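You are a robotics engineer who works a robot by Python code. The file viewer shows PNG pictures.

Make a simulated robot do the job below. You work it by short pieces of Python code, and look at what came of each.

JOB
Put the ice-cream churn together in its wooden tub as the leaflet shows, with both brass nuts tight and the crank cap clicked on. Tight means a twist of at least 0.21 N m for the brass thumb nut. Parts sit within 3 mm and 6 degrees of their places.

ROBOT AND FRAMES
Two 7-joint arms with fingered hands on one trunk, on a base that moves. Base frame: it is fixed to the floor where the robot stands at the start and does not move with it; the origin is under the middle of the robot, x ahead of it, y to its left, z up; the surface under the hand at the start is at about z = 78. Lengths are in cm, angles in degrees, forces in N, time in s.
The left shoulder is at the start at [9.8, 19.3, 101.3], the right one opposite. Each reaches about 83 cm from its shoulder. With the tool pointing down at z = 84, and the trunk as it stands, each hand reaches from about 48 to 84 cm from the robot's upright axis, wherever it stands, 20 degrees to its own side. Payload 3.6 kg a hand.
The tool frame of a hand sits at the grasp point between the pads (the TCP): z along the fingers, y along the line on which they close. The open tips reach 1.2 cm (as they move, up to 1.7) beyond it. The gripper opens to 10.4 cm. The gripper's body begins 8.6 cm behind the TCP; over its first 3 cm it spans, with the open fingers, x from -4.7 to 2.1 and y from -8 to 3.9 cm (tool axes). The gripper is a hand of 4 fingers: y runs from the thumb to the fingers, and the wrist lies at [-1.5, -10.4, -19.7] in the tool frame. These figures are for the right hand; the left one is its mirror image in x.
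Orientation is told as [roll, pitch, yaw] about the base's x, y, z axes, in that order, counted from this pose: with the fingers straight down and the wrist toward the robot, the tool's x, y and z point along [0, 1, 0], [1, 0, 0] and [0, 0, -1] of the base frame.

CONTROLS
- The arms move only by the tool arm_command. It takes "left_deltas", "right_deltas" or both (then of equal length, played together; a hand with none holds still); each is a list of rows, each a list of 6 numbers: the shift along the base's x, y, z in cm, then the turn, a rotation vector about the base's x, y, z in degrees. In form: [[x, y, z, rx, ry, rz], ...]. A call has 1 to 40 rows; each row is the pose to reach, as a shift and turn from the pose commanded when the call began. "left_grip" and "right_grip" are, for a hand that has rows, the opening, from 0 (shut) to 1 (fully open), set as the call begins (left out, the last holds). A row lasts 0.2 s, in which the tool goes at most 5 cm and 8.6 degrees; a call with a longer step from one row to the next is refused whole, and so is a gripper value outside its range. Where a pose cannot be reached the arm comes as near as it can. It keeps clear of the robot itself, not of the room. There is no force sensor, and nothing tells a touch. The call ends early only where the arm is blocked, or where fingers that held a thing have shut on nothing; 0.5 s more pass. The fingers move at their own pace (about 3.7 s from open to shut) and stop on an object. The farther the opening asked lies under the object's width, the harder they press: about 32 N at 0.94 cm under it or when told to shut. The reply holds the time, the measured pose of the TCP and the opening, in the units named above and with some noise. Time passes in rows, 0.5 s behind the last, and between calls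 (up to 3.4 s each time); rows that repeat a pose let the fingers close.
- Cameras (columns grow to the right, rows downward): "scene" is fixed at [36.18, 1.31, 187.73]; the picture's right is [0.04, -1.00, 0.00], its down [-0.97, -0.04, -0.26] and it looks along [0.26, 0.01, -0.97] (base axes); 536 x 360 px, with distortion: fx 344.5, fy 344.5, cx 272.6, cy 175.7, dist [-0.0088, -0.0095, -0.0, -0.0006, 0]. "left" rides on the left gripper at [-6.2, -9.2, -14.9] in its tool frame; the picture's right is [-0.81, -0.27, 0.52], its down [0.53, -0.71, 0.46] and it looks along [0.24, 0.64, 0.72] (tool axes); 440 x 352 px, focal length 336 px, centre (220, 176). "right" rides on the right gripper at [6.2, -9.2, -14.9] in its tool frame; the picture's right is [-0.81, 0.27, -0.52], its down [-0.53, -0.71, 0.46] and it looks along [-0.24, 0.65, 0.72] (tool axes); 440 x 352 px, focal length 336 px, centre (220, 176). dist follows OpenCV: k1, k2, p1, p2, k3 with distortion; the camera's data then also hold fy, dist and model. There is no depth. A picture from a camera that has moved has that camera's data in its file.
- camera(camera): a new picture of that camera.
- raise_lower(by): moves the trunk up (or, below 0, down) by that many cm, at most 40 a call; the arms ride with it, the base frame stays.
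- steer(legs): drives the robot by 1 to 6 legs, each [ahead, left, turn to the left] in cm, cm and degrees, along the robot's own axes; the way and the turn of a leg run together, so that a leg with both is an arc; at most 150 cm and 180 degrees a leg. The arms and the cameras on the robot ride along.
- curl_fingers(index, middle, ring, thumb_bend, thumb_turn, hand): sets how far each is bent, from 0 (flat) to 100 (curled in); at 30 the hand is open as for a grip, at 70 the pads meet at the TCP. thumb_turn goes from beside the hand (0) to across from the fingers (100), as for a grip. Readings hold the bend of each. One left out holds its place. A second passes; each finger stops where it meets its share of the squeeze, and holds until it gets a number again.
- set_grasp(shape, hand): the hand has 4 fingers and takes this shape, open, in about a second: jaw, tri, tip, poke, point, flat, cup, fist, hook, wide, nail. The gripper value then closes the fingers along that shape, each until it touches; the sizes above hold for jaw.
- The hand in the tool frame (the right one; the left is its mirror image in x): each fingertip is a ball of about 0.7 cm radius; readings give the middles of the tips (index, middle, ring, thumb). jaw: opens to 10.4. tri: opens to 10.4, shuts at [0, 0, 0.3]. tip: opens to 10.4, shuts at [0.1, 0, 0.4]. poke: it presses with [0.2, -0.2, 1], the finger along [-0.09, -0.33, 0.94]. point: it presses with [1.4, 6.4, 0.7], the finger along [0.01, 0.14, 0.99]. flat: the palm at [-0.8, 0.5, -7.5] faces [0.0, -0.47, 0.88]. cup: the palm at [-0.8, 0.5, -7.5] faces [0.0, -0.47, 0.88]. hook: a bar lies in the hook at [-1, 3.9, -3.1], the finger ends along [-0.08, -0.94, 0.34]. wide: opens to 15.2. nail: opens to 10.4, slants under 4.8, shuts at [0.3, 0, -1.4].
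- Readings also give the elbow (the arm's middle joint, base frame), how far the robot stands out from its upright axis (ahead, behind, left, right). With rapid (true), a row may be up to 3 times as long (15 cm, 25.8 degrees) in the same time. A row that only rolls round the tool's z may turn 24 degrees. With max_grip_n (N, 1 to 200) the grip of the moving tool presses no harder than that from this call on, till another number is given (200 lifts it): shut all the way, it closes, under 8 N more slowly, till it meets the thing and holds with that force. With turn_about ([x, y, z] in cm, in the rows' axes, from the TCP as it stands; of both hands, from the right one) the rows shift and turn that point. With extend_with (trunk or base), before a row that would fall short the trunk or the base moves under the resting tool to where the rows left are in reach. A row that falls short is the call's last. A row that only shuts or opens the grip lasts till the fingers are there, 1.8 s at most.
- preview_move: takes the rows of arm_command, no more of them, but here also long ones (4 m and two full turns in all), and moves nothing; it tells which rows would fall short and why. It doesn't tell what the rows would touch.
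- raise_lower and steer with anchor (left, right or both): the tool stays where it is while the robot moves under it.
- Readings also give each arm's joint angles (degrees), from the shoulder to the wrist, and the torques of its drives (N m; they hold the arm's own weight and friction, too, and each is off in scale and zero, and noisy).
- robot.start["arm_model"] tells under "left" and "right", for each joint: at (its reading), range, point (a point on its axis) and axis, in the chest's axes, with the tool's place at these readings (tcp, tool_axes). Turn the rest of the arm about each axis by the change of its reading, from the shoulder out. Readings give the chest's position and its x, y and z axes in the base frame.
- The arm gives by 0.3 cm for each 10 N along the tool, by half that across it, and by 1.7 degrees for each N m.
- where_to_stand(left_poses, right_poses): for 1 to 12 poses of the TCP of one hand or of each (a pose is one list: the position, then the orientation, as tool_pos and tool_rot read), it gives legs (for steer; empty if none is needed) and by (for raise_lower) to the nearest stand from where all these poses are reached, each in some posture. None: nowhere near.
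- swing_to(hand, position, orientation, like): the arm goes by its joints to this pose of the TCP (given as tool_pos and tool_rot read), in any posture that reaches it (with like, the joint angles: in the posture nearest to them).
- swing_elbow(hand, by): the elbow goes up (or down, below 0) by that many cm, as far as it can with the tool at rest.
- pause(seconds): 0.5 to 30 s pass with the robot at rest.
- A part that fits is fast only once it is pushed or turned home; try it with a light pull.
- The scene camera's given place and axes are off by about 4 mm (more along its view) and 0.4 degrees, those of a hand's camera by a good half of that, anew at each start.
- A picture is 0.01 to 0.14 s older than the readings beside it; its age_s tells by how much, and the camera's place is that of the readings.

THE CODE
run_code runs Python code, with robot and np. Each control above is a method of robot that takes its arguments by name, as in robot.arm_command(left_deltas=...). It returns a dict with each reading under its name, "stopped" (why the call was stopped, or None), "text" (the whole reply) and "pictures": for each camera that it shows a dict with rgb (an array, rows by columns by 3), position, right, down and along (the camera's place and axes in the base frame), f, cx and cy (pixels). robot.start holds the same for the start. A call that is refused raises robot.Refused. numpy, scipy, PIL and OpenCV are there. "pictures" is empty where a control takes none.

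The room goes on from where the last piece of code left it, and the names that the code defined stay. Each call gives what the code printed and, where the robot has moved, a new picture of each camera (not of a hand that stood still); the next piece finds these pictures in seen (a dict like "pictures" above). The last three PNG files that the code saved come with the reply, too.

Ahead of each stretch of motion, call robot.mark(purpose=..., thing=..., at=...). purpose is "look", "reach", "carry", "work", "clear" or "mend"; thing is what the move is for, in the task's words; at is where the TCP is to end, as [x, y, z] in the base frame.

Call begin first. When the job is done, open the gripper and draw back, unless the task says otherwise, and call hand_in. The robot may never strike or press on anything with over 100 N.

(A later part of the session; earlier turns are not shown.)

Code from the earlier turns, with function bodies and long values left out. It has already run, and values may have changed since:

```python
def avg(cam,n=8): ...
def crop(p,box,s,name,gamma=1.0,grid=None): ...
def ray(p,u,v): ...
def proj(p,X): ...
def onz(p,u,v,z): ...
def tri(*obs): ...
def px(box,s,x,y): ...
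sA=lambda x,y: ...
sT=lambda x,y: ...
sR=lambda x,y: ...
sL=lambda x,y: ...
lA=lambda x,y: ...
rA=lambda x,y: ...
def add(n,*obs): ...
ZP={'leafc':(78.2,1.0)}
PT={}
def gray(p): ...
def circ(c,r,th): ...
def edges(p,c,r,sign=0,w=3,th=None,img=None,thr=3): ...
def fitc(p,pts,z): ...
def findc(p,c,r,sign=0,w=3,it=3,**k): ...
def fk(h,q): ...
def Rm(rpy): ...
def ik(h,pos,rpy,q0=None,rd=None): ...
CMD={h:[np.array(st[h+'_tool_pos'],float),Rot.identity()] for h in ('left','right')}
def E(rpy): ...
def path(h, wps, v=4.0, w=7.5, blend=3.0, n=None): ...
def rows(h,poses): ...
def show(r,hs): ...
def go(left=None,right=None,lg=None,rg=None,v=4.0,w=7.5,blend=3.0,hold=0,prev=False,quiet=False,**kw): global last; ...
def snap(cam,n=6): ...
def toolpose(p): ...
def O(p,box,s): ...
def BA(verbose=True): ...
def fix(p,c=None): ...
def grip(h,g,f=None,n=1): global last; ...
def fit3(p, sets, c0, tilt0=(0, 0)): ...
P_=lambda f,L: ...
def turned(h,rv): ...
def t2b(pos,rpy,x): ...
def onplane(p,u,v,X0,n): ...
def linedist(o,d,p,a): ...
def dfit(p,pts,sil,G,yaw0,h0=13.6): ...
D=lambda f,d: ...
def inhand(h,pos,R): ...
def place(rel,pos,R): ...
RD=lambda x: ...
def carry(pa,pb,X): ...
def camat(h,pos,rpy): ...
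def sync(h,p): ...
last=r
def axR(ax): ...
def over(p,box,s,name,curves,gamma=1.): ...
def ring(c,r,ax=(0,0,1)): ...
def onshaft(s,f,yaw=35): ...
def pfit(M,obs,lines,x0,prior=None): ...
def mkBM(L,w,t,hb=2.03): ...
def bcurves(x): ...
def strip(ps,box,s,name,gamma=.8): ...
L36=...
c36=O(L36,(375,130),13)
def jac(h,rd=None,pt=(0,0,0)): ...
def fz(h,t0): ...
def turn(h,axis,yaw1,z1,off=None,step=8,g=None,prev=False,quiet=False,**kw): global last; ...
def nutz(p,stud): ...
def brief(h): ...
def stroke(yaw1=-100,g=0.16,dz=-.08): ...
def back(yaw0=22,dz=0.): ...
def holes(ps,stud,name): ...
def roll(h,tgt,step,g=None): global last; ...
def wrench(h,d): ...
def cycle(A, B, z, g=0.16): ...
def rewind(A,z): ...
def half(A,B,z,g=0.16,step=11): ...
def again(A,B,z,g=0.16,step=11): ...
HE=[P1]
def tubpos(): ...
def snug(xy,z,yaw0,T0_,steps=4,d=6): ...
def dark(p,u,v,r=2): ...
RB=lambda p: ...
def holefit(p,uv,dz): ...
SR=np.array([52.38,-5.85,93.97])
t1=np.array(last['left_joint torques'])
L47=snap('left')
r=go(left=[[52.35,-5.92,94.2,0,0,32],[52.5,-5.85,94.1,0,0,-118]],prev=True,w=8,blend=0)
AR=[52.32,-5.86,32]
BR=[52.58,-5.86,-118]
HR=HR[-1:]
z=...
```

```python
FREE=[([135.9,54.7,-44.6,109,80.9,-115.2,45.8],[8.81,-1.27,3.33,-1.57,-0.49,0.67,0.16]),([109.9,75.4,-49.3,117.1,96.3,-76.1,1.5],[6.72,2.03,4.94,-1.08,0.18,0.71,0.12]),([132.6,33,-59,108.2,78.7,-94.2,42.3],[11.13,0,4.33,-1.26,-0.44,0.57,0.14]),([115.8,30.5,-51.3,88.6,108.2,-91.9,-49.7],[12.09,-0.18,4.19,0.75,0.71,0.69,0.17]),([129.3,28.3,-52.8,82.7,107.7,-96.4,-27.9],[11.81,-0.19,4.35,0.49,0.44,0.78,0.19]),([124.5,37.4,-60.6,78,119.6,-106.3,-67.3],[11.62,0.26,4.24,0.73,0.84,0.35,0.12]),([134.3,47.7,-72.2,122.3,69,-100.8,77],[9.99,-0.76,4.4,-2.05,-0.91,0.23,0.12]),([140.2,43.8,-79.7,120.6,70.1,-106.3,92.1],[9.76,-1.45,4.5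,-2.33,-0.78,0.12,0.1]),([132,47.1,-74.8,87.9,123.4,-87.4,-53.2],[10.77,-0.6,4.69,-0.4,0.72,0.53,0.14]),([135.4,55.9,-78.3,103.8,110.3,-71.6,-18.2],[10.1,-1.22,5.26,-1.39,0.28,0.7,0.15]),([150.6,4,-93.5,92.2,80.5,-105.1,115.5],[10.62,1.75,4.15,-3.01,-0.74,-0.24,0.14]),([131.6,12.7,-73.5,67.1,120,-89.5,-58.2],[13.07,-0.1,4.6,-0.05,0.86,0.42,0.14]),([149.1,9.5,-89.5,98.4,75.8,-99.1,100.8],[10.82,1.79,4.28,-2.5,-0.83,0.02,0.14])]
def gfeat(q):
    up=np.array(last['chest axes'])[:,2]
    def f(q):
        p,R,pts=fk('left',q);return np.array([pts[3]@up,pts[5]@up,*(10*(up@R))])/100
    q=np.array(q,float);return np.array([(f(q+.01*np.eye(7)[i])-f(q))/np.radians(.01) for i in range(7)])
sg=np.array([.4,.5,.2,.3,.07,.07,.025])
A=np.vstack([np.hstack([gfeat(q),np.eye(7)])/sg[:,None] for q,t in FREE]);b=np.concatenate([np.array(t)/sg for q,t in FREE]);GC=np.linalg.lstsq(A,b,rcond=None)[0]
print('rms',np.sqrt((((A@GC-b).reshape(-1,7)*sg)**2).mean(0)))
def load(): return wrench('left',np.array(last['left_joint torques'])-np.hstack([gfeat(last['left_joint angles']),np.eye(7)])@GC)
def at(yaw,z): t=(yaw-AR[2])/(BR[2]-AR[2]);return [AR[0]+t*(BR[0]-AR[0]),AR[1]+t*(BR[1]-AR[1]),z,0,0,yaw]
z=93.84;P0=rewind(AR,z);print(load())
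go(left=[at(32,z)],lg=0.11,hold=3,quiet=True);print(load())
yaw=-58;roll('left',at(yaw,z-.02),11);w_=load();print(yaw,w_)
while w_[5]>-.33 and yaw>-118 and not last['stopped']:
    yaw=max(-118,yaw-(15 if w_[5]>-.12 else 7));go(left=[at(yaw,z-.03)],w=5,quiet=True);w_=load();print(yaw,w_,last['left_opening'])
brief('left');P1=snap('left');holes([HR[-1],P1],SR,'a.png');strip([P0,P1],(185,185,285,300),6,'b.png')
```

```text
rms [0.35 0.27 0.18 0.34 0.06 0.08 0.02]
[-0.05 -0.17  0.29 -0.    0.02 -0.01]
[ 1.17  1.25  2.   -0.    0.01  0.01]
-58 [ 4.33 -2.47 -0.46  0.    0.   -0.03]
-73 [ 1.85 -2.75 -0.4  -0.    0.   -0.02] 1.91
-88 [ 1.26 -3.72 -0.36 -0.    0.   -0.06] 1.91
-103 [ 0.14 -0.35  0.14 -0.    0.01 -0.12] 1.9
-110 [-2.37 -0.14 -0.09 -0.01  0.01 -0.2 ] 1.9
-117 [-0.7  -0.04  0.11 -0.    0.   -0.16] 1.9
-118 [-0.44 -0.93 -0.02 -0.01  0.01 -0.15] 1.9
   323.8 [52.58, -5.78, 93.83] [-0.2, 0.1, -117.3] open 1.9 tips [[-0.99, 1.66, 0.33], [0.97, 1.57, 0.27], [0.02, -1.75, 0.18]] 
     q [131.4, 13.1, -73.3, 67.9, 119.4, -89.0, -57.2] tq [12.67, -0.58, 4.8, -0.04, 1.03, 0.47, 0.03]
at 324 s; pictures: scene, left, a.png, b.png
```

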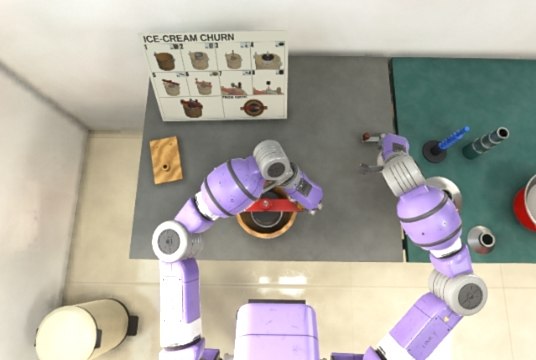

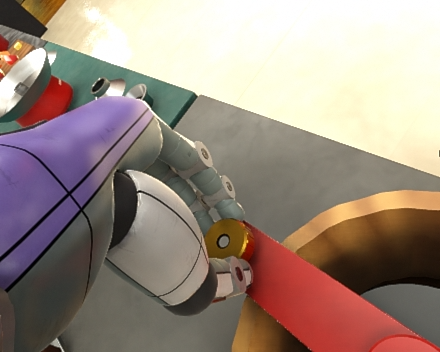

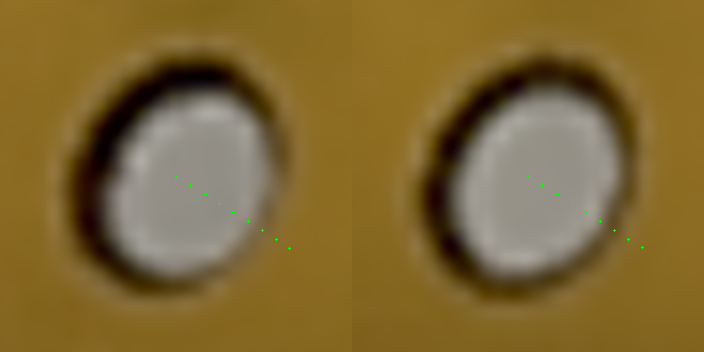

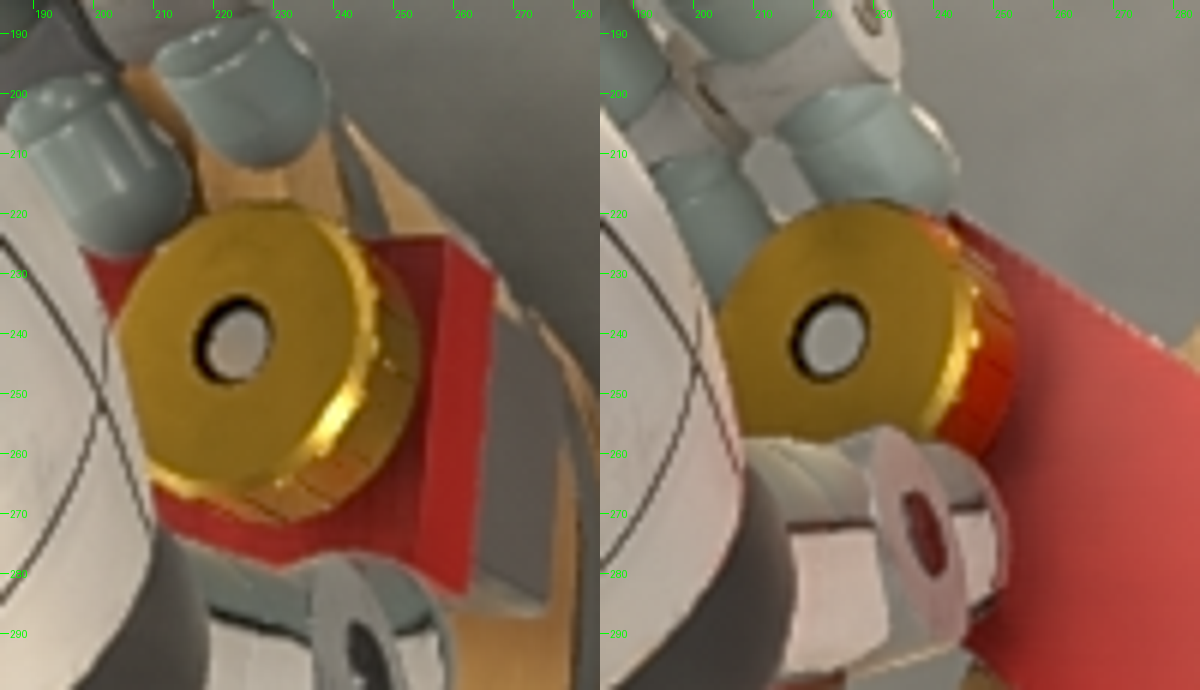

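```python
go(left=[CMD['left'][0].copy()],lg=0.38,hold=1,quiet=True);print(load())
def at2(yaw,z): a=at(yaw,z);k=np.sin(np.pi*(yaw-32)/-150);a[0]-=.12*k;a[1]+=.1*k;return a
z=93.8;roll('left',at2(-45,z),14);print(load())
go(left=[at2(-45,z)],lg=0.10,hold=3,quiet=True);print(load());P0=snap('left')
yaw=-75;go(left=[at2(yaw,z)],w=6,quiet=True);w_=load();print(yaw,w_)
while w_[5]>-.34 and yaw>-118 and not last['stopped']:
    yaw=max(-118,yaw-8);go(left=[at2(yaw,z)],w=4,quiet=True);w_=load();print(yaw,w_,last['left_opening'])
brief('left');P1=snap('left');holes([P0,P1],SR,'a.png');strip([P0,P1],(185,185,285,300),6,'b.png')
```

```text
[-1.18 -0.6  -0.3  -0.01  0.01 -0.07]
[ 0.49  0.17 -0.79  0.    0.01 -0.03]
[-10.17   3.15   0.34   0.     0.02  -0.1 ]
-75 [-8.85  3.91 -1.71 -0.    0.01 -0.17]
-83 [-8.67 10.32 -0.46  0.01  0.01 -0.25] 1.19
-91 [-8.96  2.6   2.1  -0.02  0.02 -0.29] 1.14
-99 [-8.22  0.76 -2.03 -0.    0.   -0.23] 1.1
-107 [-9.8   7.46 -1.23  0.    0.01 -0.28] 1.23
-115 [-7.17  5.36 -0.04 -0.01  0.01 -0.28] 1.14
-118 [-10.05   3.98  -0.56  -0.01   0.01  -0.31] 1.16
   338.3 [52.95, -5.99, 93.88] [0.3, -0.1, -117.5] open 1.16 tips [[-0.82, 0.85, 0.32], [0.9, 1.16, 0.37], [0.1, -1.32, 0.29]] 
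     q [131.4, 12.9, -73.8, 67.3, 119.7, -88.5, -58.2] tq [12.17, -0.23, 3.48, 2.01, 2.46, -1.63, 0.29]
at 338 s; pictures: scene, left, a.png, b.png
```

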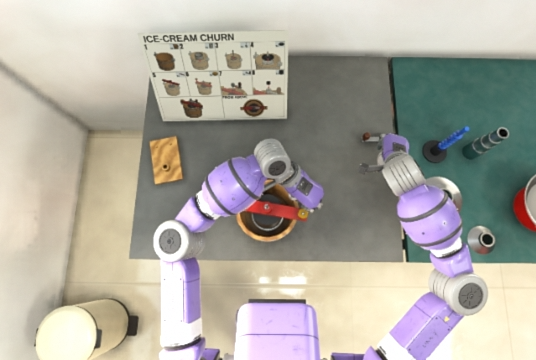

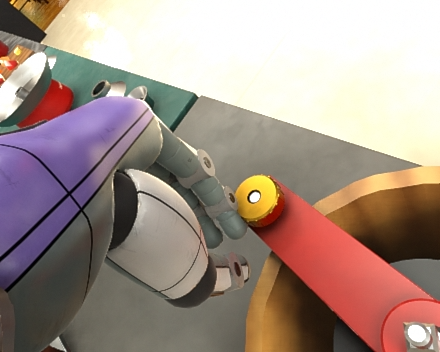

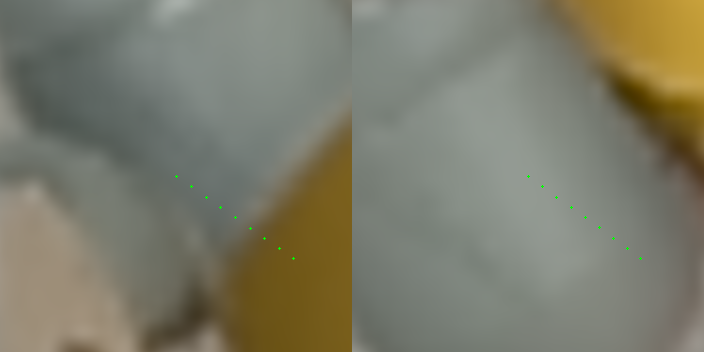

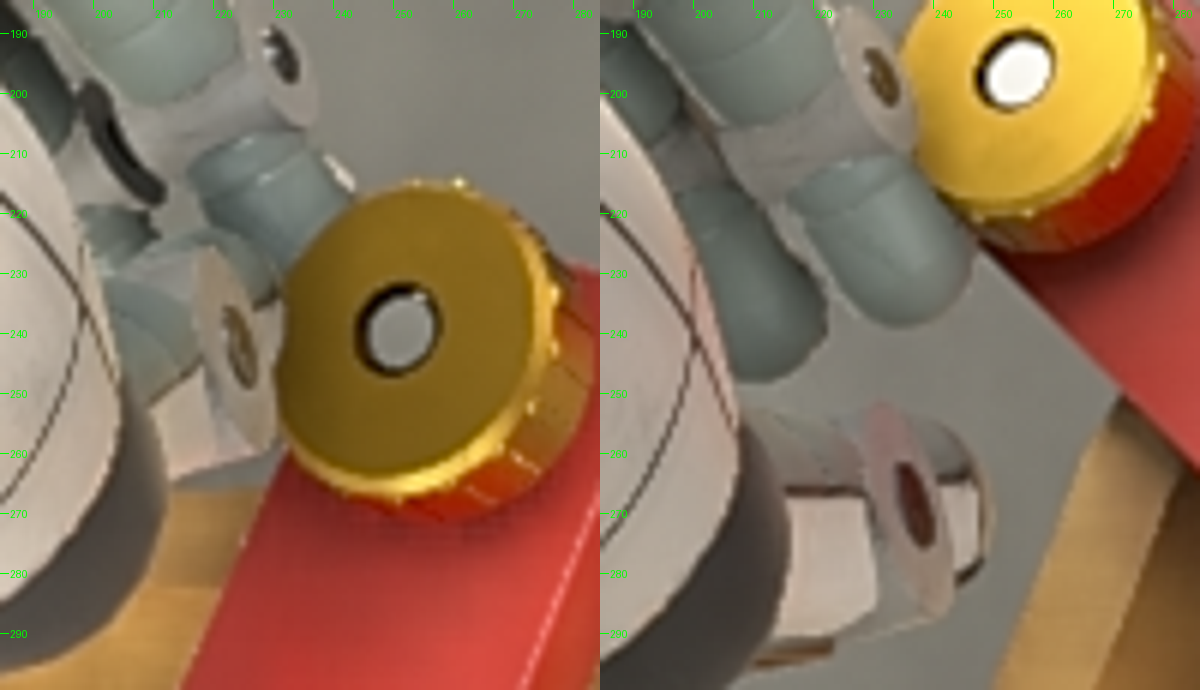

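```python
robot.mark(purpose='mend',thing='second brass nut',at=[50,-6,97])
p=CMD['left'][0].copy();X=onz(fix(P1),254,196.3,94.0);print(X)
go(left=[list(p+[.9,-.3,.1])+[0,0,-118],list(p+[.9,-.3,2.6])+[0,0,-118]],v=.9,blend=.3)
go(left=[[X[0]+.1,X[1],96.6,0,0,-60]],lg=0.42,v=2,w=8)
L48=snap('left');S48=snap('scene');print(toolpose(L48))
crop(L48,(150,150,440,352),4,'a.png',grid=10);crop(S48,(215,160,315,250),10,'c.png',grid=10,gamma=.7)
```

```text
[49.81 -6.18 94.  ]
t 339.8 stopped None chest [8.03, 0.06, 103.09]
left [53.54, -6.26, 96.5] [0.1, 0.1, -118.0] cmd [53.48 -6.16 96.4 ] open 1.23 bend [66.0, 66.0, 95.0, 65.0, 100.0] 
  tips [[-0.94, 1.26, 0.37], [0.9, 1.16, 0.37], [2.45, -0.72, -5.52], [0.1, -1.32, 0.29]] 
  q [133.9, 10.0, -72.3, 61.2, 120.3, -92.3, -59.5] tq [13.46, 0.69, 4.17, 0.26, 0.86, 0.52, 0.15]
t 342.1 stopped None chest [8.09, -0.03, 102.76]
left [49.94, -6.2, 96.66] [0.0, -0.1, -59.9] cmd [49.91 -6.18 96.6 ] open 4.38 bend [53.0, 53.0, 95.0, 53.0, 100.0] 
  tips [[-0.9, 2.95, 0.44], [0.83, 2.92, 0.45], [2.45, -0.72, -5.52], [0.07, -2.97, 0.28]] 
  q [146.3, 27.1, -86.5, 102.8, 97.6, -62.7, 19.9] tq [10.54, -0.03, 5.3, -2.07, -0.05, 0.73, 0.13]
(array([50.02, -6.12, 96.64]), array([ -0.11,  -0.27, -60.03]))
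at 342 s; pictures: scene, left, a.png, c.png
```

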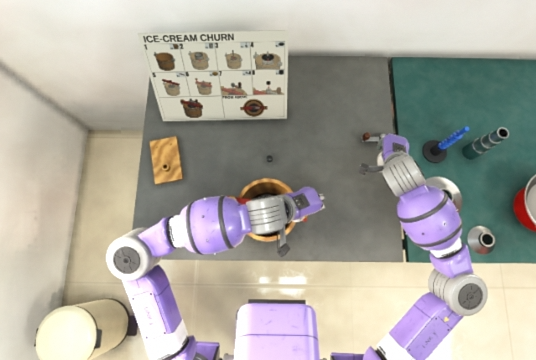

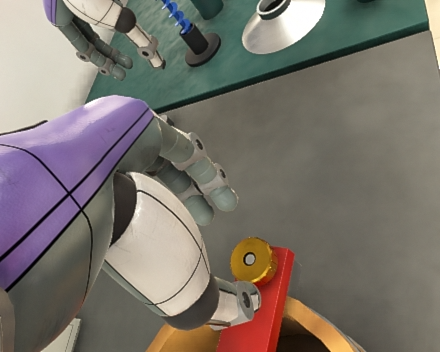

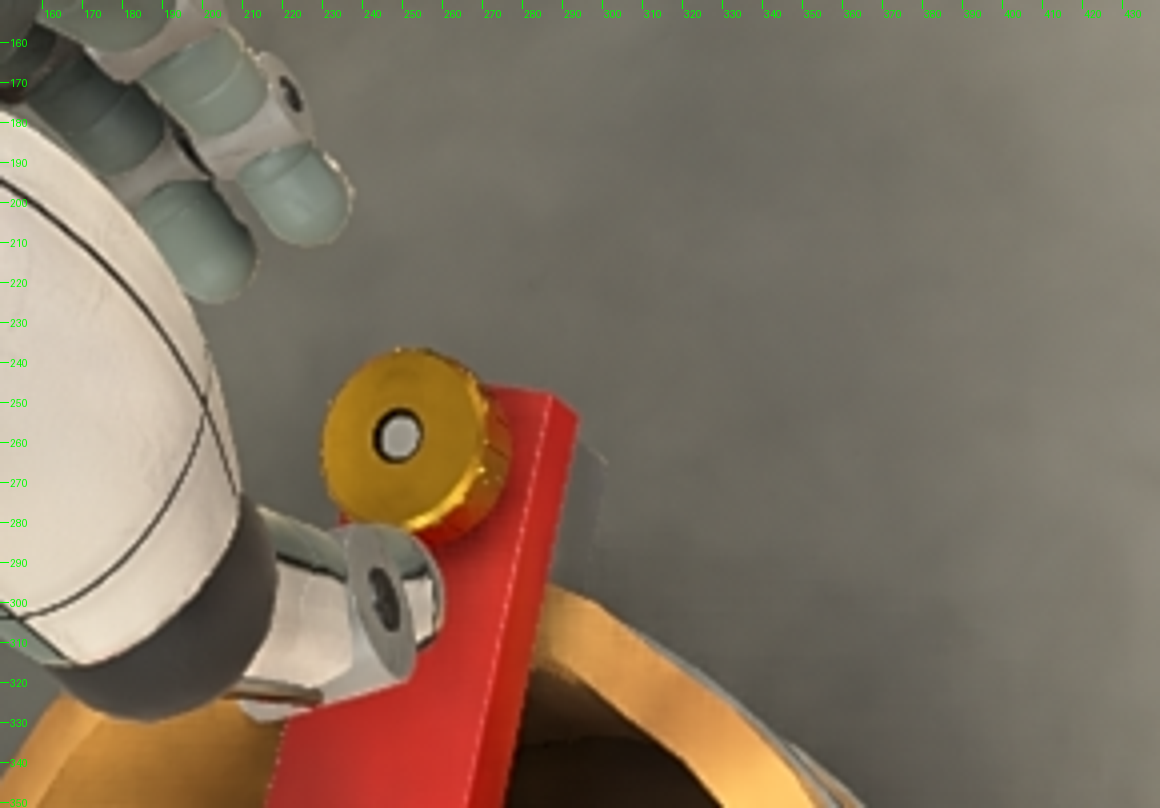

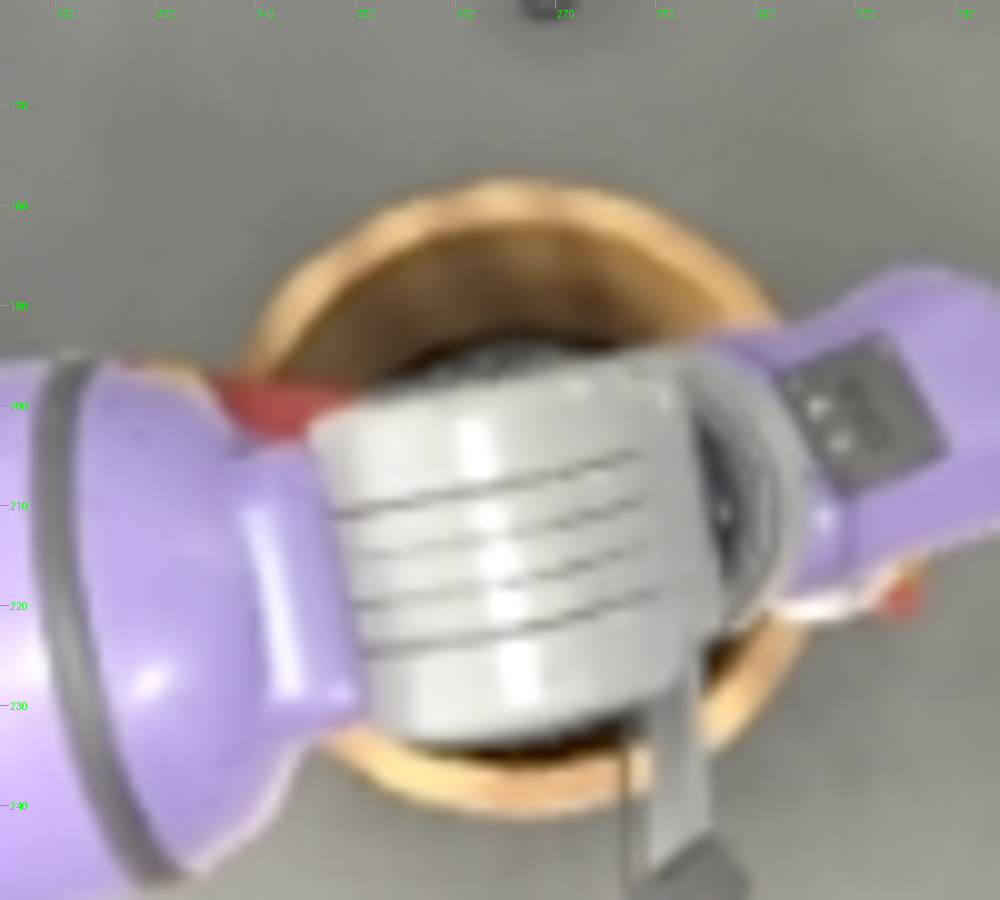

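```python
q=fix(L48);X=onz(q,*px((150,150),4,398,435),94.02);Xd=onz(q,222.3,241.5,q['position'][2]-15.2);d=X-Xd;print(X,d)
p=CMD['left'][0]+d;print(p);SR=X.copy()
robot.mark(purpose='mend',thing='second brass nut',at=[p[0],p[1],93.85])
go(left=[[p[0],p[1],95.3],[p[0],p[1],93.85]],v=1,blend=.5,lg=0.38);print(load())
Q0=snap('left');print(proj(fix(Q0),nutz(Q0,SR)))
go(left=[CMD['left'][0].copy()],lg=0.14,hold=3);print(load())
Q1=snap('left');print(proj(fix(Q1),nutz(Q1,SR)));strip([Q0,Q1],(185,185,285,300),6,'b.png')
```

```text
[49.86 -6.05 94.02] [-0.26  0.13 -2.79]
[49.65 -6.04 93.81]
t 343.3 stopped None chest [8.09, -0.02, 102.76]
left [49.69, -5.99, 93.87] [-0.2, -0.1, -60.1] cmd [49.65 -6.04 93.85] open 4.0 bend [55.0, 55.0, 95.0, 54.0, 100.0] 
  tips [[-0.89, 2.75, 0.37], [0.87, 2.58, 0.45], [2.45, -0.72, -5.52], [-0.02, -2.74, 0.35]] 
  q [143.7, 28.1, -87.8, 105.8, 94.1, -60.5, 21.6] tq [10.86, 0.45, 4.98, -2.05, -0.23, 0.89, 0.17]
[ 0.45 -0.47 -0.73 -0.   -0.    0.05]
[[221.78 241.  ]]
t 345.6 stopped None chest [8.1, -0.04, 102.76]
left [49.68, -5.99, 93.86] [-0.2, -0.1, -60.0] cmd [49.65 -6.04 93.85] open 2.23 bend [62.0, 62.0, 100.0, 61.0, 100.0] 
  tips [[-0.77, 1.8, 0.24], [1.08, 1.81, 0.32], [2.56, -0.41, -6.55], [-0.01, -1.53, 0.27]] 
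  q [143.7, 28.2, -87.8, 105.8, 94.0, -60.5, 21.6] tq [10.5, 1.1, 5.17, -2.23, -0.38, 0.5, 0.1]
[ 0.54  1.6  -0.17 -0.   -0.    0.03]
[[220.72 240.65]]
at 346 s; pictures: scene, left, b.png
```

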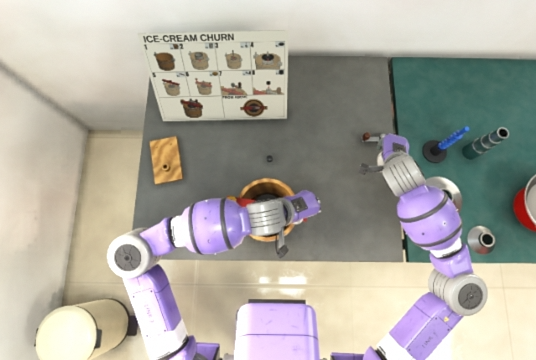

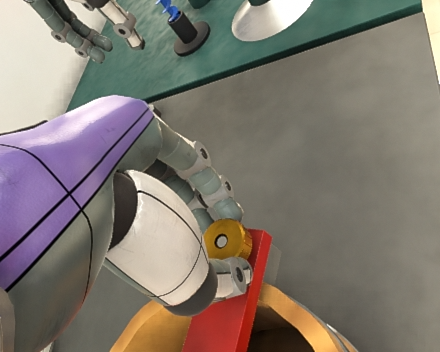

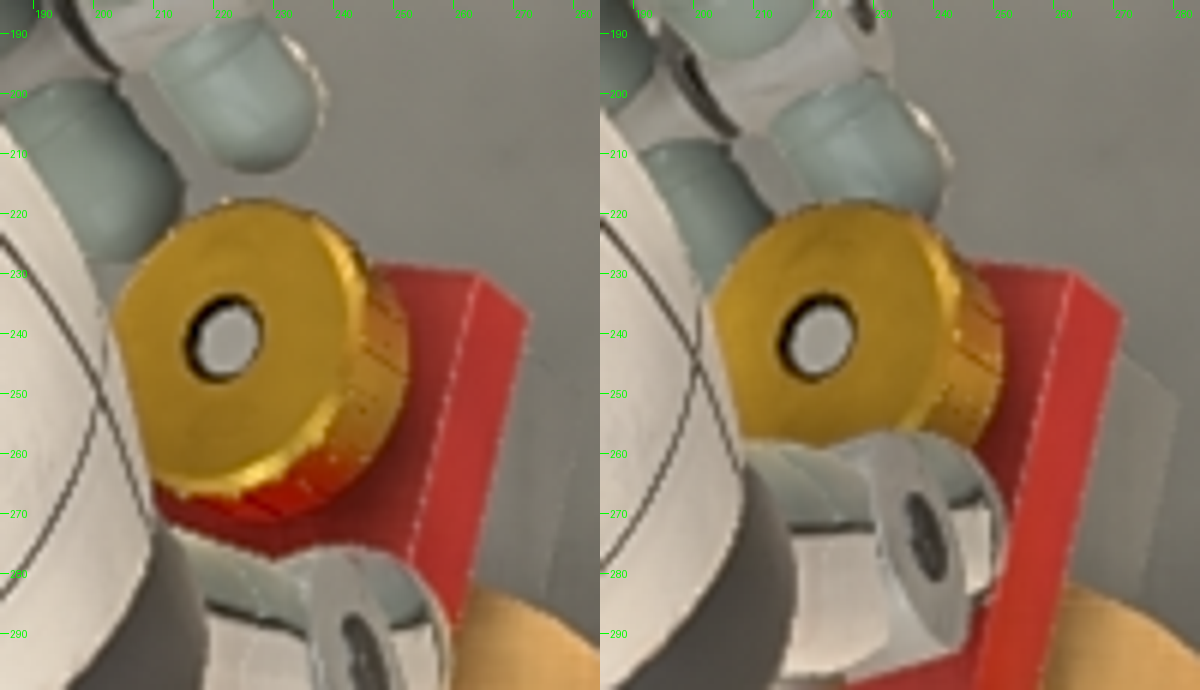

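```python
robot.mark(purpose='work',thing='second brass nut',at=list(CMD['left'][0]))
p=CMD['left'][0].copy();yaw=-60
while yaw>-116:
    yaw-=9;k=(-60-yaw)/58
    go(left=[[p[0]+.15*k,p[1]-.08*k,p[2],0,0,yaw]],w=4.5,quiet=True);w_=load();Q2=snap('left',3);uv=proj(fix(Q2),nutz(Q2,SR))[0]
    print(yaw,w_,last['left_opening'],uv,last['left_tool_rot'],last['left_joint torques'])
    if w_[5]<-.34 or last['left_opening']<1.78 or not 216<uv[0]<230 or np.linalg.norm(w_[:2])>8.5 or last['stopped']: break
strip([Q1,Q2],(185,185,285,300),6,'b.png')
```

```text
-69 [ 0.6   1.73  0.01 -0.    0.01  0.03] 2.21 [221.45 240.63] [0.2, 0.1, -68.9] [11.3, 0.68, 5.01, -2.79, -0.1, 0.54, 0.11]
-78 [ 1.17 -0.94 -0.17  0.   -0.    0.04] 2.16 [221.13 240.7 ] [-0.1, 0.1, -78.1] [11.62, 0.04, 5.44, -1.93, -0.03, 1.1, 0.15]
-87 [ 1.42  0.46 -0.16  0.   -0.01  0.04] 2.12 [221.69 240.51] [0.0, 0.0, -86.9] [12.14, 0.78, 5.23, -1.45, -0.07, 0.84, 0.11]
-96 [-0.18  0.08 -1.17  0.01 -0.    0.04] 2.13 [221.23 241.52] [0.0, 0.0, -95.8] [12.08, -0.47, 4.67, -1.11, 0.43, 0.59, 0.17]
-105 [-0.66 -0.56 -0.64 -0.    0.    0.04] 2.19 [220.93 241.33] [0.1, -0.2, -104.6] [12.0, -0.35, 4.95, -0.75, 0.75, 0.65, 0.19]
-114 [-0.5  -0.87  1.17  0.    0.01  0.03] 2.08 [221.25 241.24] [0.0, 0.2, -113.8] [13.36, -0.66, 5.23, -0.91, 1.03, 0.72, 0.19]
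-123 [ 0.34 -0.66 -0.22 -0.    0.   -0.01] 2.19 [221.28 241.44] [0.2, 0.0, -122.7] [12.53, -0.33, 4.8, -0.61, 0.76, 0.55, 0.11]
at 354 s; pictures: scene, left, b.png
```

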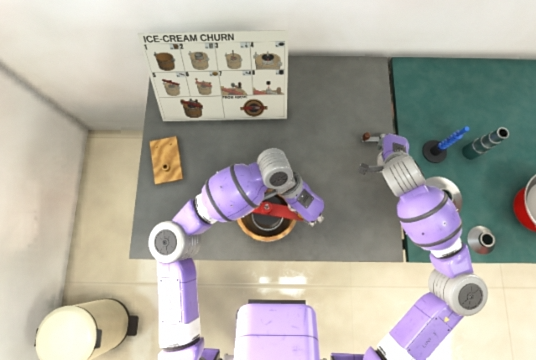

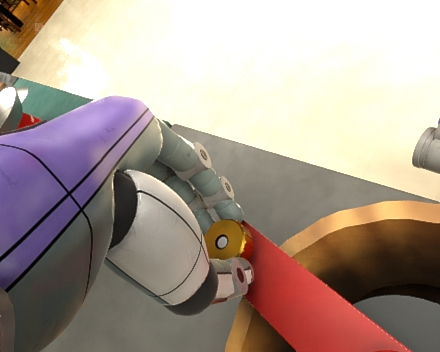

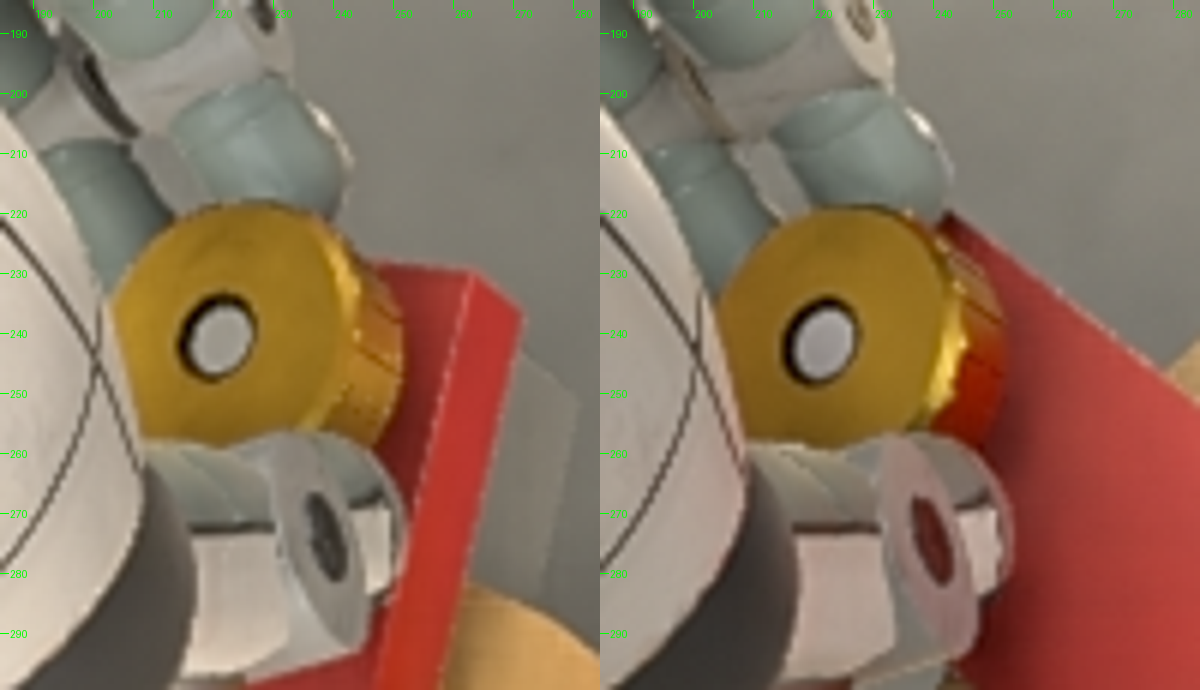

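```python
PB=p.copy()
def at3(yaw): k=(-60-yaw)/58;return [PB[0]+.15*max(k,-.2),PB[1]-.08*abs(k),PB[2],0,0,yaw]
go(left=[CMD['left'][0].copy()],lg=0.38,hold=1,quiet=True)
roll('left',at3(-15),14)
Q3=snap('left');uv=proj(fix(Q3),nutz(Q3,SR))[0];print(uv)
if 219<uv[0]<224.5 and 239<uv[1]<243.5:
    go(left=[CMD['left'][0].copy()],lg=0.14,hold=3,quiet=True);w_=load();Q4=snap('left',3);uv=proj(fix(Q4),nutz(Q4,SR))[0];print(w_,uv,last['left_opening']);yaw=-15
    while yaw>-112 and not (w_[5]<-.33 or last['left_opening']<1.78 or not 216<uv[0]<230 or np.linalg.norm(w_[:2])>8.5 or last['stopped']):
        yaw-=14 if w_[5]>-.1 else 8
        go(left=[at3(yaw)],w=5,quiet=True);w_=load();Q4=snap('left',3);uv=proj(fix(Q4),nutz(Q4,SR))[0]
        print(yaw,w_,last['left_opening'],uv,last['left_tool_rot'],last['left_joint torques'])
    holes([Q1,Q2,Q4],SR,'a.png');strip([Q3,Q4],(185,185,285,300),6,'b.png')
```

```text
[224.69 240.34]
at 358 s; pictures: scene, left
```

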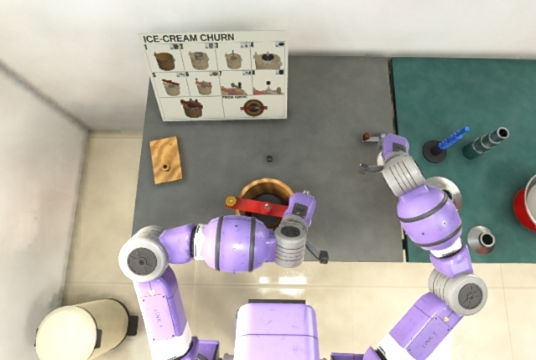

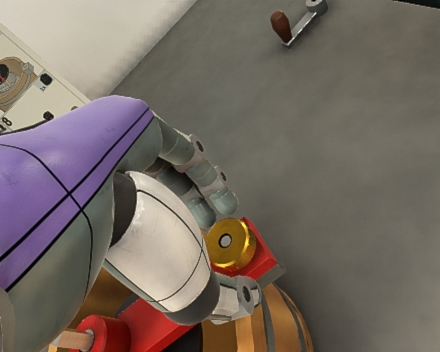

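```python
def at4(yaw): a=at3(yaw);k=max(0,(yaw+60)/45);a[1]-=.16*k;return a
go(left=[at4(-15)],lg=0.14,hold=3,quiet=True);w_=load();Q4=snap('left',3);uv=proj(fix(Q4),nutz(Q4,SR))[0];print(w_,uv,last['left_opening']);yaw=-15
while yaw>-112 and not (w_[5]<-.33 or last['left_opening']<1.78 or not 216<uv[0]<230 or np.linalg.norm(w_[:2])>8.5 or last['stopped']):
    yaw-=14 if w_[5]>-.1 else 8
    go(left=[at4(yaw)],w=5,quiet=True);w_=load();Q4=snap('left',3);uv=proj(fix(Q4),nutz(Q4,SR))[0]
    print(yaw,w_,last['left_opening'],uv,last['left_tool_rot'],last['left_joint torques'])
holes([Q1,Q2,Q4],SR,'a.png');strip([Q3,Q4],(185,185,285,300),6,'b.png')
```

```text
[ 3.87  0.75  0.86  0.01 -0.    0.01] [219.28 241.18] 2.02
-29 [ 3.17  0.63 -0.16  0.    0.   -0.04] 2.08 [220.18 241.22] [-0.2, -0.1, -28.8] [10.24, 1.41, 4.71, -3.9, -1.23, 0.22, 0.06]
-43 [ 1.45  0.37  0.31 -0.    0.01 -0.1 ] 2.08 [221.49 240.55] [-0.1, 0.0, -42.5] [10.55, 0.84, 5.27, -3.13, -0.72, 0.63, 0.03]
-57 [-0.65  1.55  0.34 -0.    0.01 -0.14] 2.08 [221.83 240.06] [0.1, -0.3, -56.6] [10.78, 0.54, 5.25, -2.29, -0.05, 0.58, 0.0]
-65 [-0.59  0.08 -0.66 -0.    0.   -0.12] 2.09 [222.45 239.87] [-0.1, -0.3, -64.2] [11.02, -0.15, 5.02, -1.56, 0.09, 0.79, 0.05]
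-73 [-2.11 -0.23 -0.95  0.   -0.   -0.24] 2.07 [222.93 239.61] [0.1, -0.2, -72.3] [11.52, -0.98, 4.87, -0.53, 0.55, 0.73, 0.01]
-81 [-6.68  0.8  -0.32 -0.01  0.01 -0.36] 2.06 [223.23 239.49] [0.2, -0.1, -80.2] [10.93, -1.07, 5.02, 0.95, 1.75, 0.27, 0.06]
at 365 s; pictures: scene, left, a.png, b.png
```

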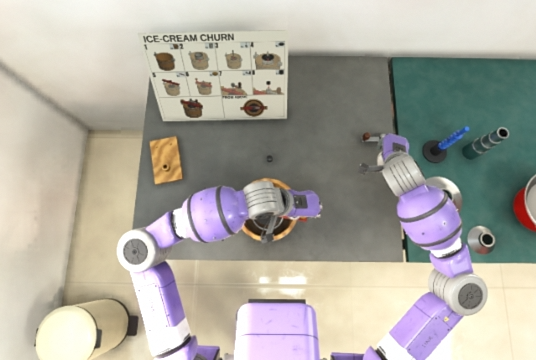

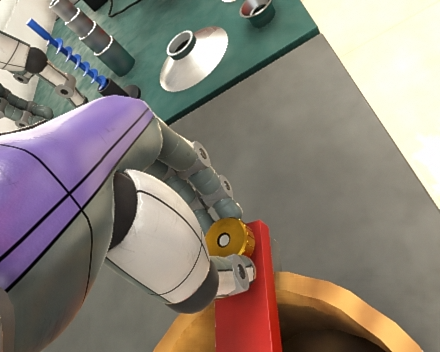

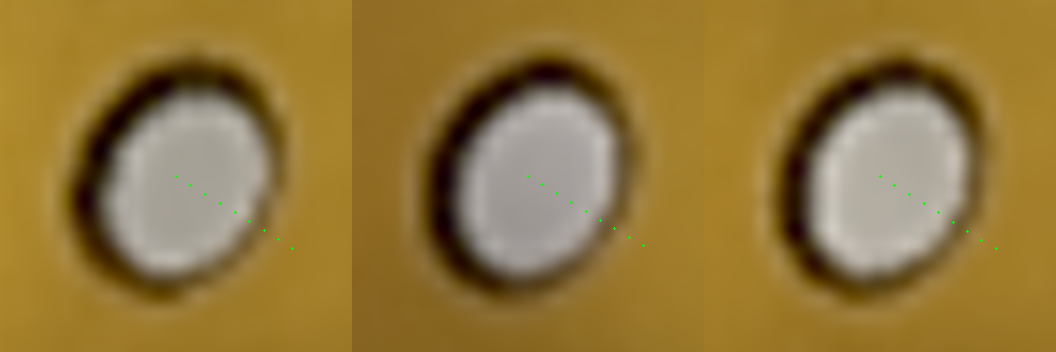

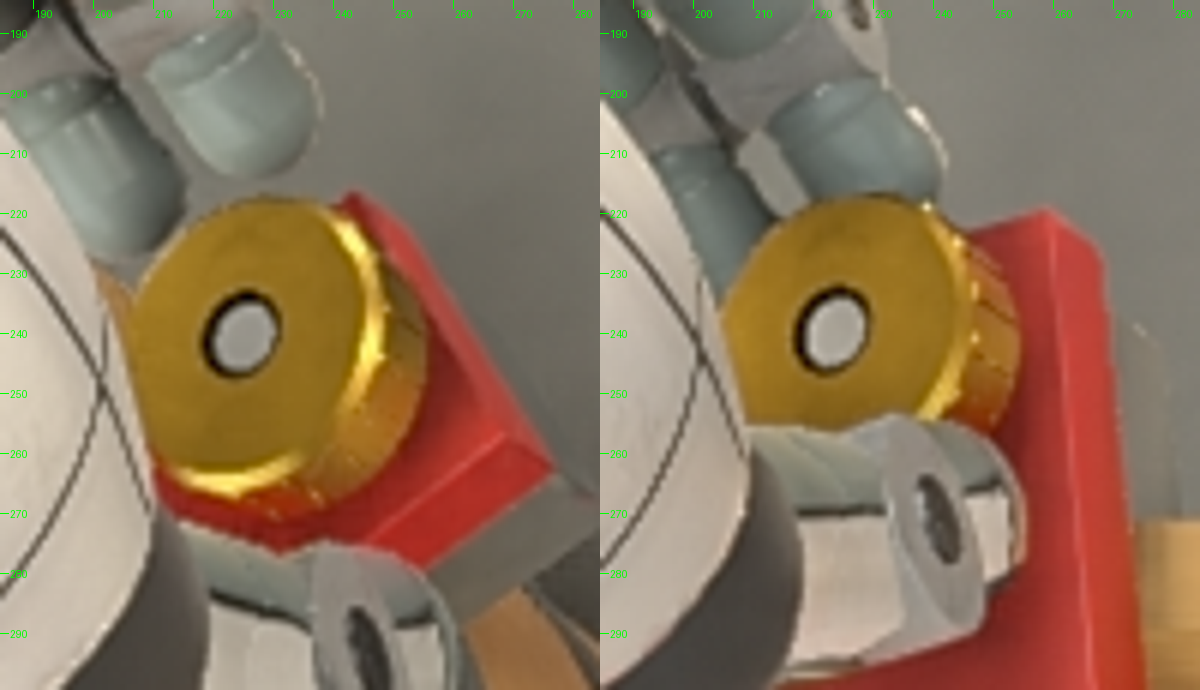

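```python
go(left=[at4(-85)],w=3,quiet=True);print(load(),last['left_opening'],last['left_tool_rot']);t1=np.array(last['left_joint torques'])
p=CMD['left'][0].copy()
robot.mark(purpose='clear',thing='second brass nut',at=[57,25,94])
go(left=[p],lg=0.42,hold=1,quiet=True);print(load(),wrench('left',t1-np.array(last['left_joint torques'])))
WL=[list(p+[0,0,9])+[0,0,-85],[54,17,103,-8,-20,-72],[57,25,94,-20,-45,-60]]
r=go(left=WL,prev=True)
for yaw in (-15,-25,-40):
    go(right=[[78.35,-33.35,85,0,0,yaw],[78.35,-33.35,79.9,0,0,yaw]],prev=True);print(ik('right',[78.35,-33.35,79.9],[0,0,yaw]))
if 'every row is in reach' in r['text']:
    go(left=WL,v=3.3,w=6,blend=3)
    L49=snap('left');S49=snap('scene');R49=snap('right');print(toolpose(L49))
    crop(L49,(290,90,420,245),7,'a.png',grid=10,gamma=.8);crop(S49,(215,160,315,250),10,'c.png',grid=10,gamma=.7)
```

```text
[-4.81 -0.07 -0.64 -0.    0.01 -0.37] 2.1 [-0.1, -0.1, -84.1]
[-0.01  0.1  -0.4   0.    0.   -0.02] [-4.76 -0.2  -0.23 -0.01  0.01 -0.35]
every row is in reach
left fingertips at the last pose, as now bent (base frame): [[57.3, 22.8, 96.0], [58.8, 23.2, 95.6], [58.9, 30.4, 96.7], [56.0, 26.7, 91.7]]
every row is in reach
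right fingertips at the last pose, as now bent (base frame): [[81.6, -33.3, 79.4], [81.3, -34.9, 79.4], [77.2, -35.6, 85.3], [75.4, -32.5, 79.5]]
(array([ 122.,   26.,  -77.,   28., -114.,   56., -159.]), 0.0, array([ 39., -30., 100.]))
every row is in reach
right fingertips at the last pose, as now bent (base frame): [[81.6, -33.8, 79.4], [81.0, -35.4, 79.4], [76.8, -35.3, 85.3], [75.6, -32.0, 79.5]]
(array([ 123.,   24.,  -80.,   28., -119.,   58., -146.]), 0.0, array([ 39., -29., 100.]))
every row is in reach
right fingertips at the last pose, as now bent (base frame): [[81.4, -34.6, 79.4], [80.4, -36.0, 79.4], [76.4, -34.8, 85.3], [76.0, -31.3, 79.5]]
(array([ 124.,   14.,  -83.,   12., -122.,   60., -135.]), 0.03, array([ 41., -24., 101.]))
t 371.2 stopped None chest [8.08, 0.1, 102.93]
left [57.27, 25.15, 94.12] [-20.0, -44.9, -60.1] cmd [57. 25. 94.] open 4.43 bend [53.0, 53.0, 95.0, 52.0, 100.0] 
  tips [[-0.91, 2.92, 0.41], [0.84, 2.89, 0.44], [2.52, -0.69, -5.62], [0.04, -3.09, 0.31]] 
  q [99.1, 61.8, -50.1, 71.4, 153.5, -73.6, -64.0] tq [10.22, 4.56, 4.61, 1.64, 1.24, 0.3, 0.18]
(array([57.13, 24.99, 94.09]), array([-20.03, -44.96, -59.96]))
at 371 s; pictures: scene, left, a.png, c.png
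```

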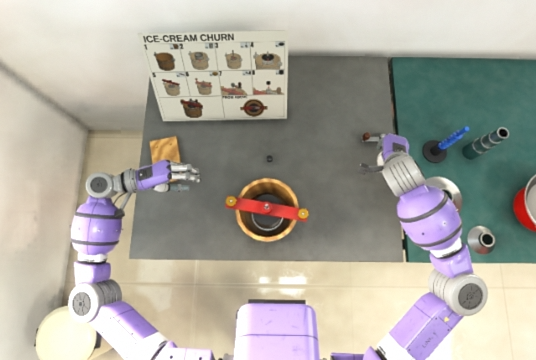

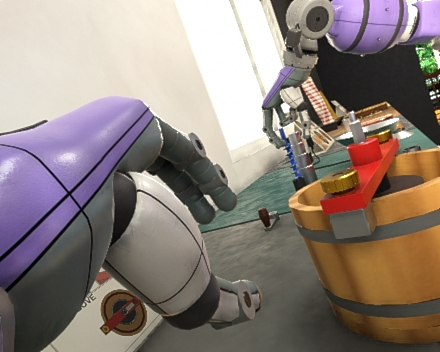

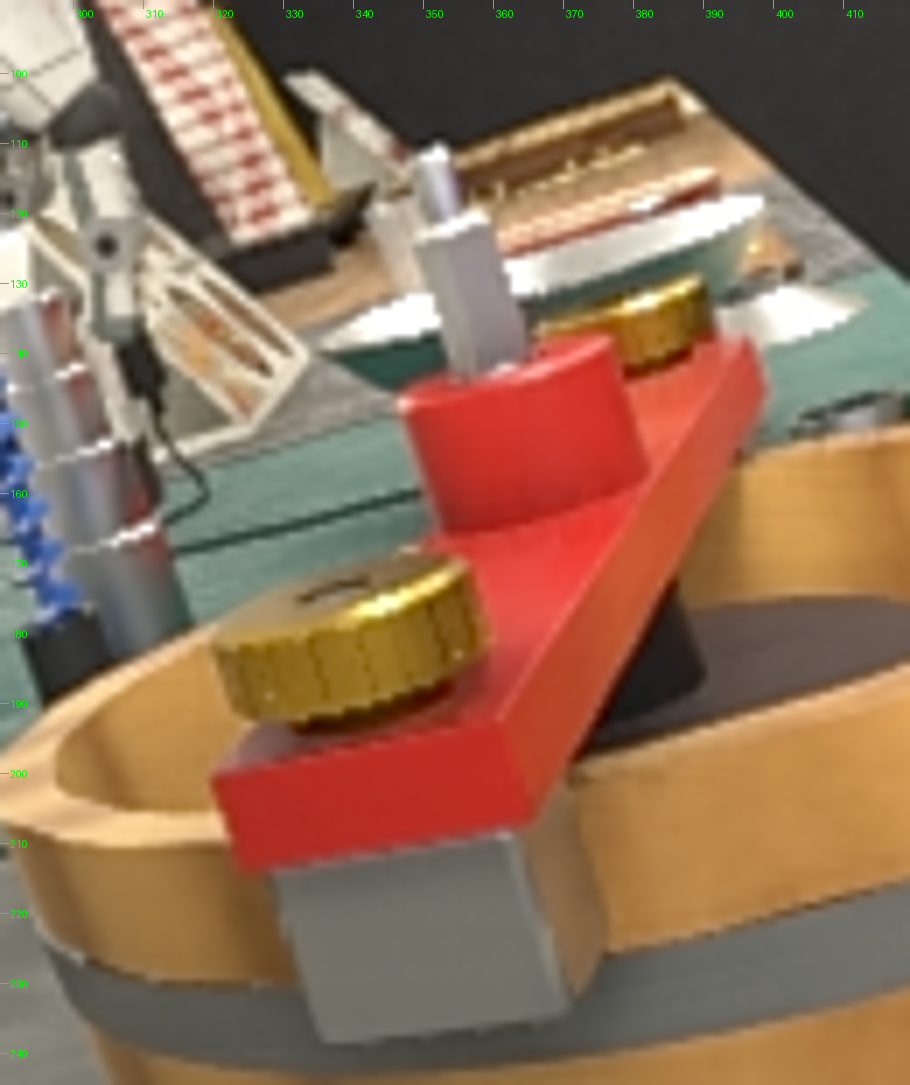

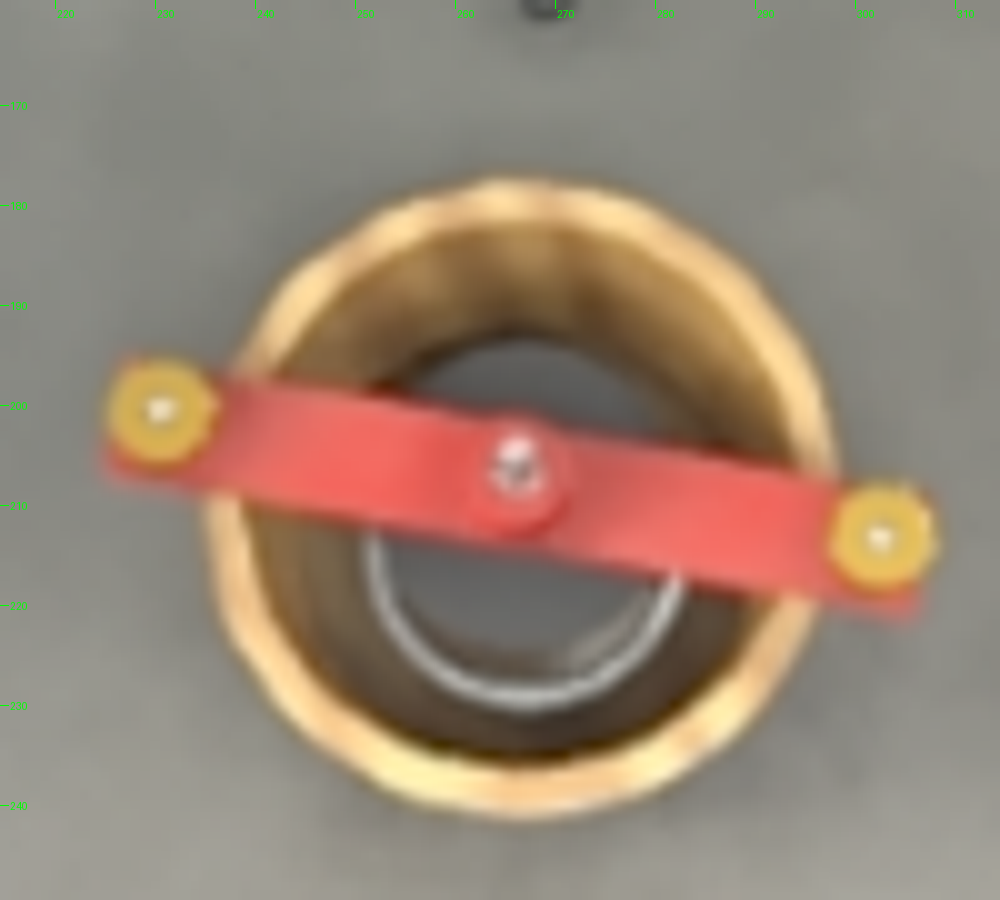

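```python
a49=O(L49,(290,90),7);c49=O(S49,(215,160),10)
add('pin3',a49(431,152),c49(518,447));add('nL3',a49(334,591),c49(161,410));add('nR3',c49(880,538))
ZP['pin3']=(98.05,.08);ZP['nL3']=(94.05,.08)
robot.mark(purpose='reach',thing='crank',at=[78.35,-33.35,80.1])
go(right=[[78.3,-33.35,86.5,0,0,-18]],v=3,rg=0.42)
R50=snap('right');print(toolpose(R50));crop(R50,(70,170,270,330),6,'a.png',grid=10,gamma=.8)
BA(['pin3','nL3','crank']);nR3=onz(fix(S49),*c49(880,538)[1:],94.0);print(nR3,(nR3+PT['nL3'])/2,np.degrees(np.arctan2(*(PT['nL3']-nR3)[1::-1])))
A,B,C_=[onz(fix(L36),*c36(*k)[1:],97) for k in [(180,428),(410,450),(455,258)]];print(np.degrees(np.arctan2(*(A-B)[1::-1])),np.degrees(np.arctan2(*(C_-B)[1::-1])),np.linalg.norm(A-B))
```

```text
t 373.2 stopped None chest [8.07, 0.09, 102.93]
right [78.37, -33.34, 86.34] [0.1, -0.2, -17.8] cmd [ 78.3  -33.35  86.5 ] open 4.4 bend [53.0, 53.0, 95.0, 52.0, 100.0] 
  tips [[0.86, 2.94, 0.43], [-0.96, 2.89, 0.37], [-2.48, -0.67, -5.53], [0.03, -2.97, 0.31]] 
  q [128.4, 24.9, -77.5, 27.7, -114.4, 62.3, -157.5] tq [28.9, -0.23, 1.65, 2.14, -0.28, -0.7, 0.15]
(array([ 78.34, -33.26,  86.45]), array([  0.13,  -0.18, -17.77]))
crank [ 78.36 -33.23  80.32] [0.16 0.15 0.21] [0.1, 0.2, 0.3, 0.2, 0.2, 0.2]
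pin3 [51.08  3.81 98.04] [0.09 0.11 0.07] [0.3, 0.3]
nL3 [52.41 13.75 94.08] [0.09 0.11 0.06] [0.1, 0.0]
{'scene': array([-0.06,  0.27,  0.45, -0.6 , -0.14, -0.22]), 'left': array([-0.09, -0.23, -0.32,  0.26, -0.13,  0.03]), 'right': array([-0.08, -0.08,  0.26, -0.05,  0.01,  0.08])} 55.97777977521932
[49.78 -6.03 94.  ] [51.1   3.86 94.04] 82.40384741208271
45.00257222076174 -43.91105225116195 0.8435487889811563
at 373 s; pictures: scene, right, a.png
```

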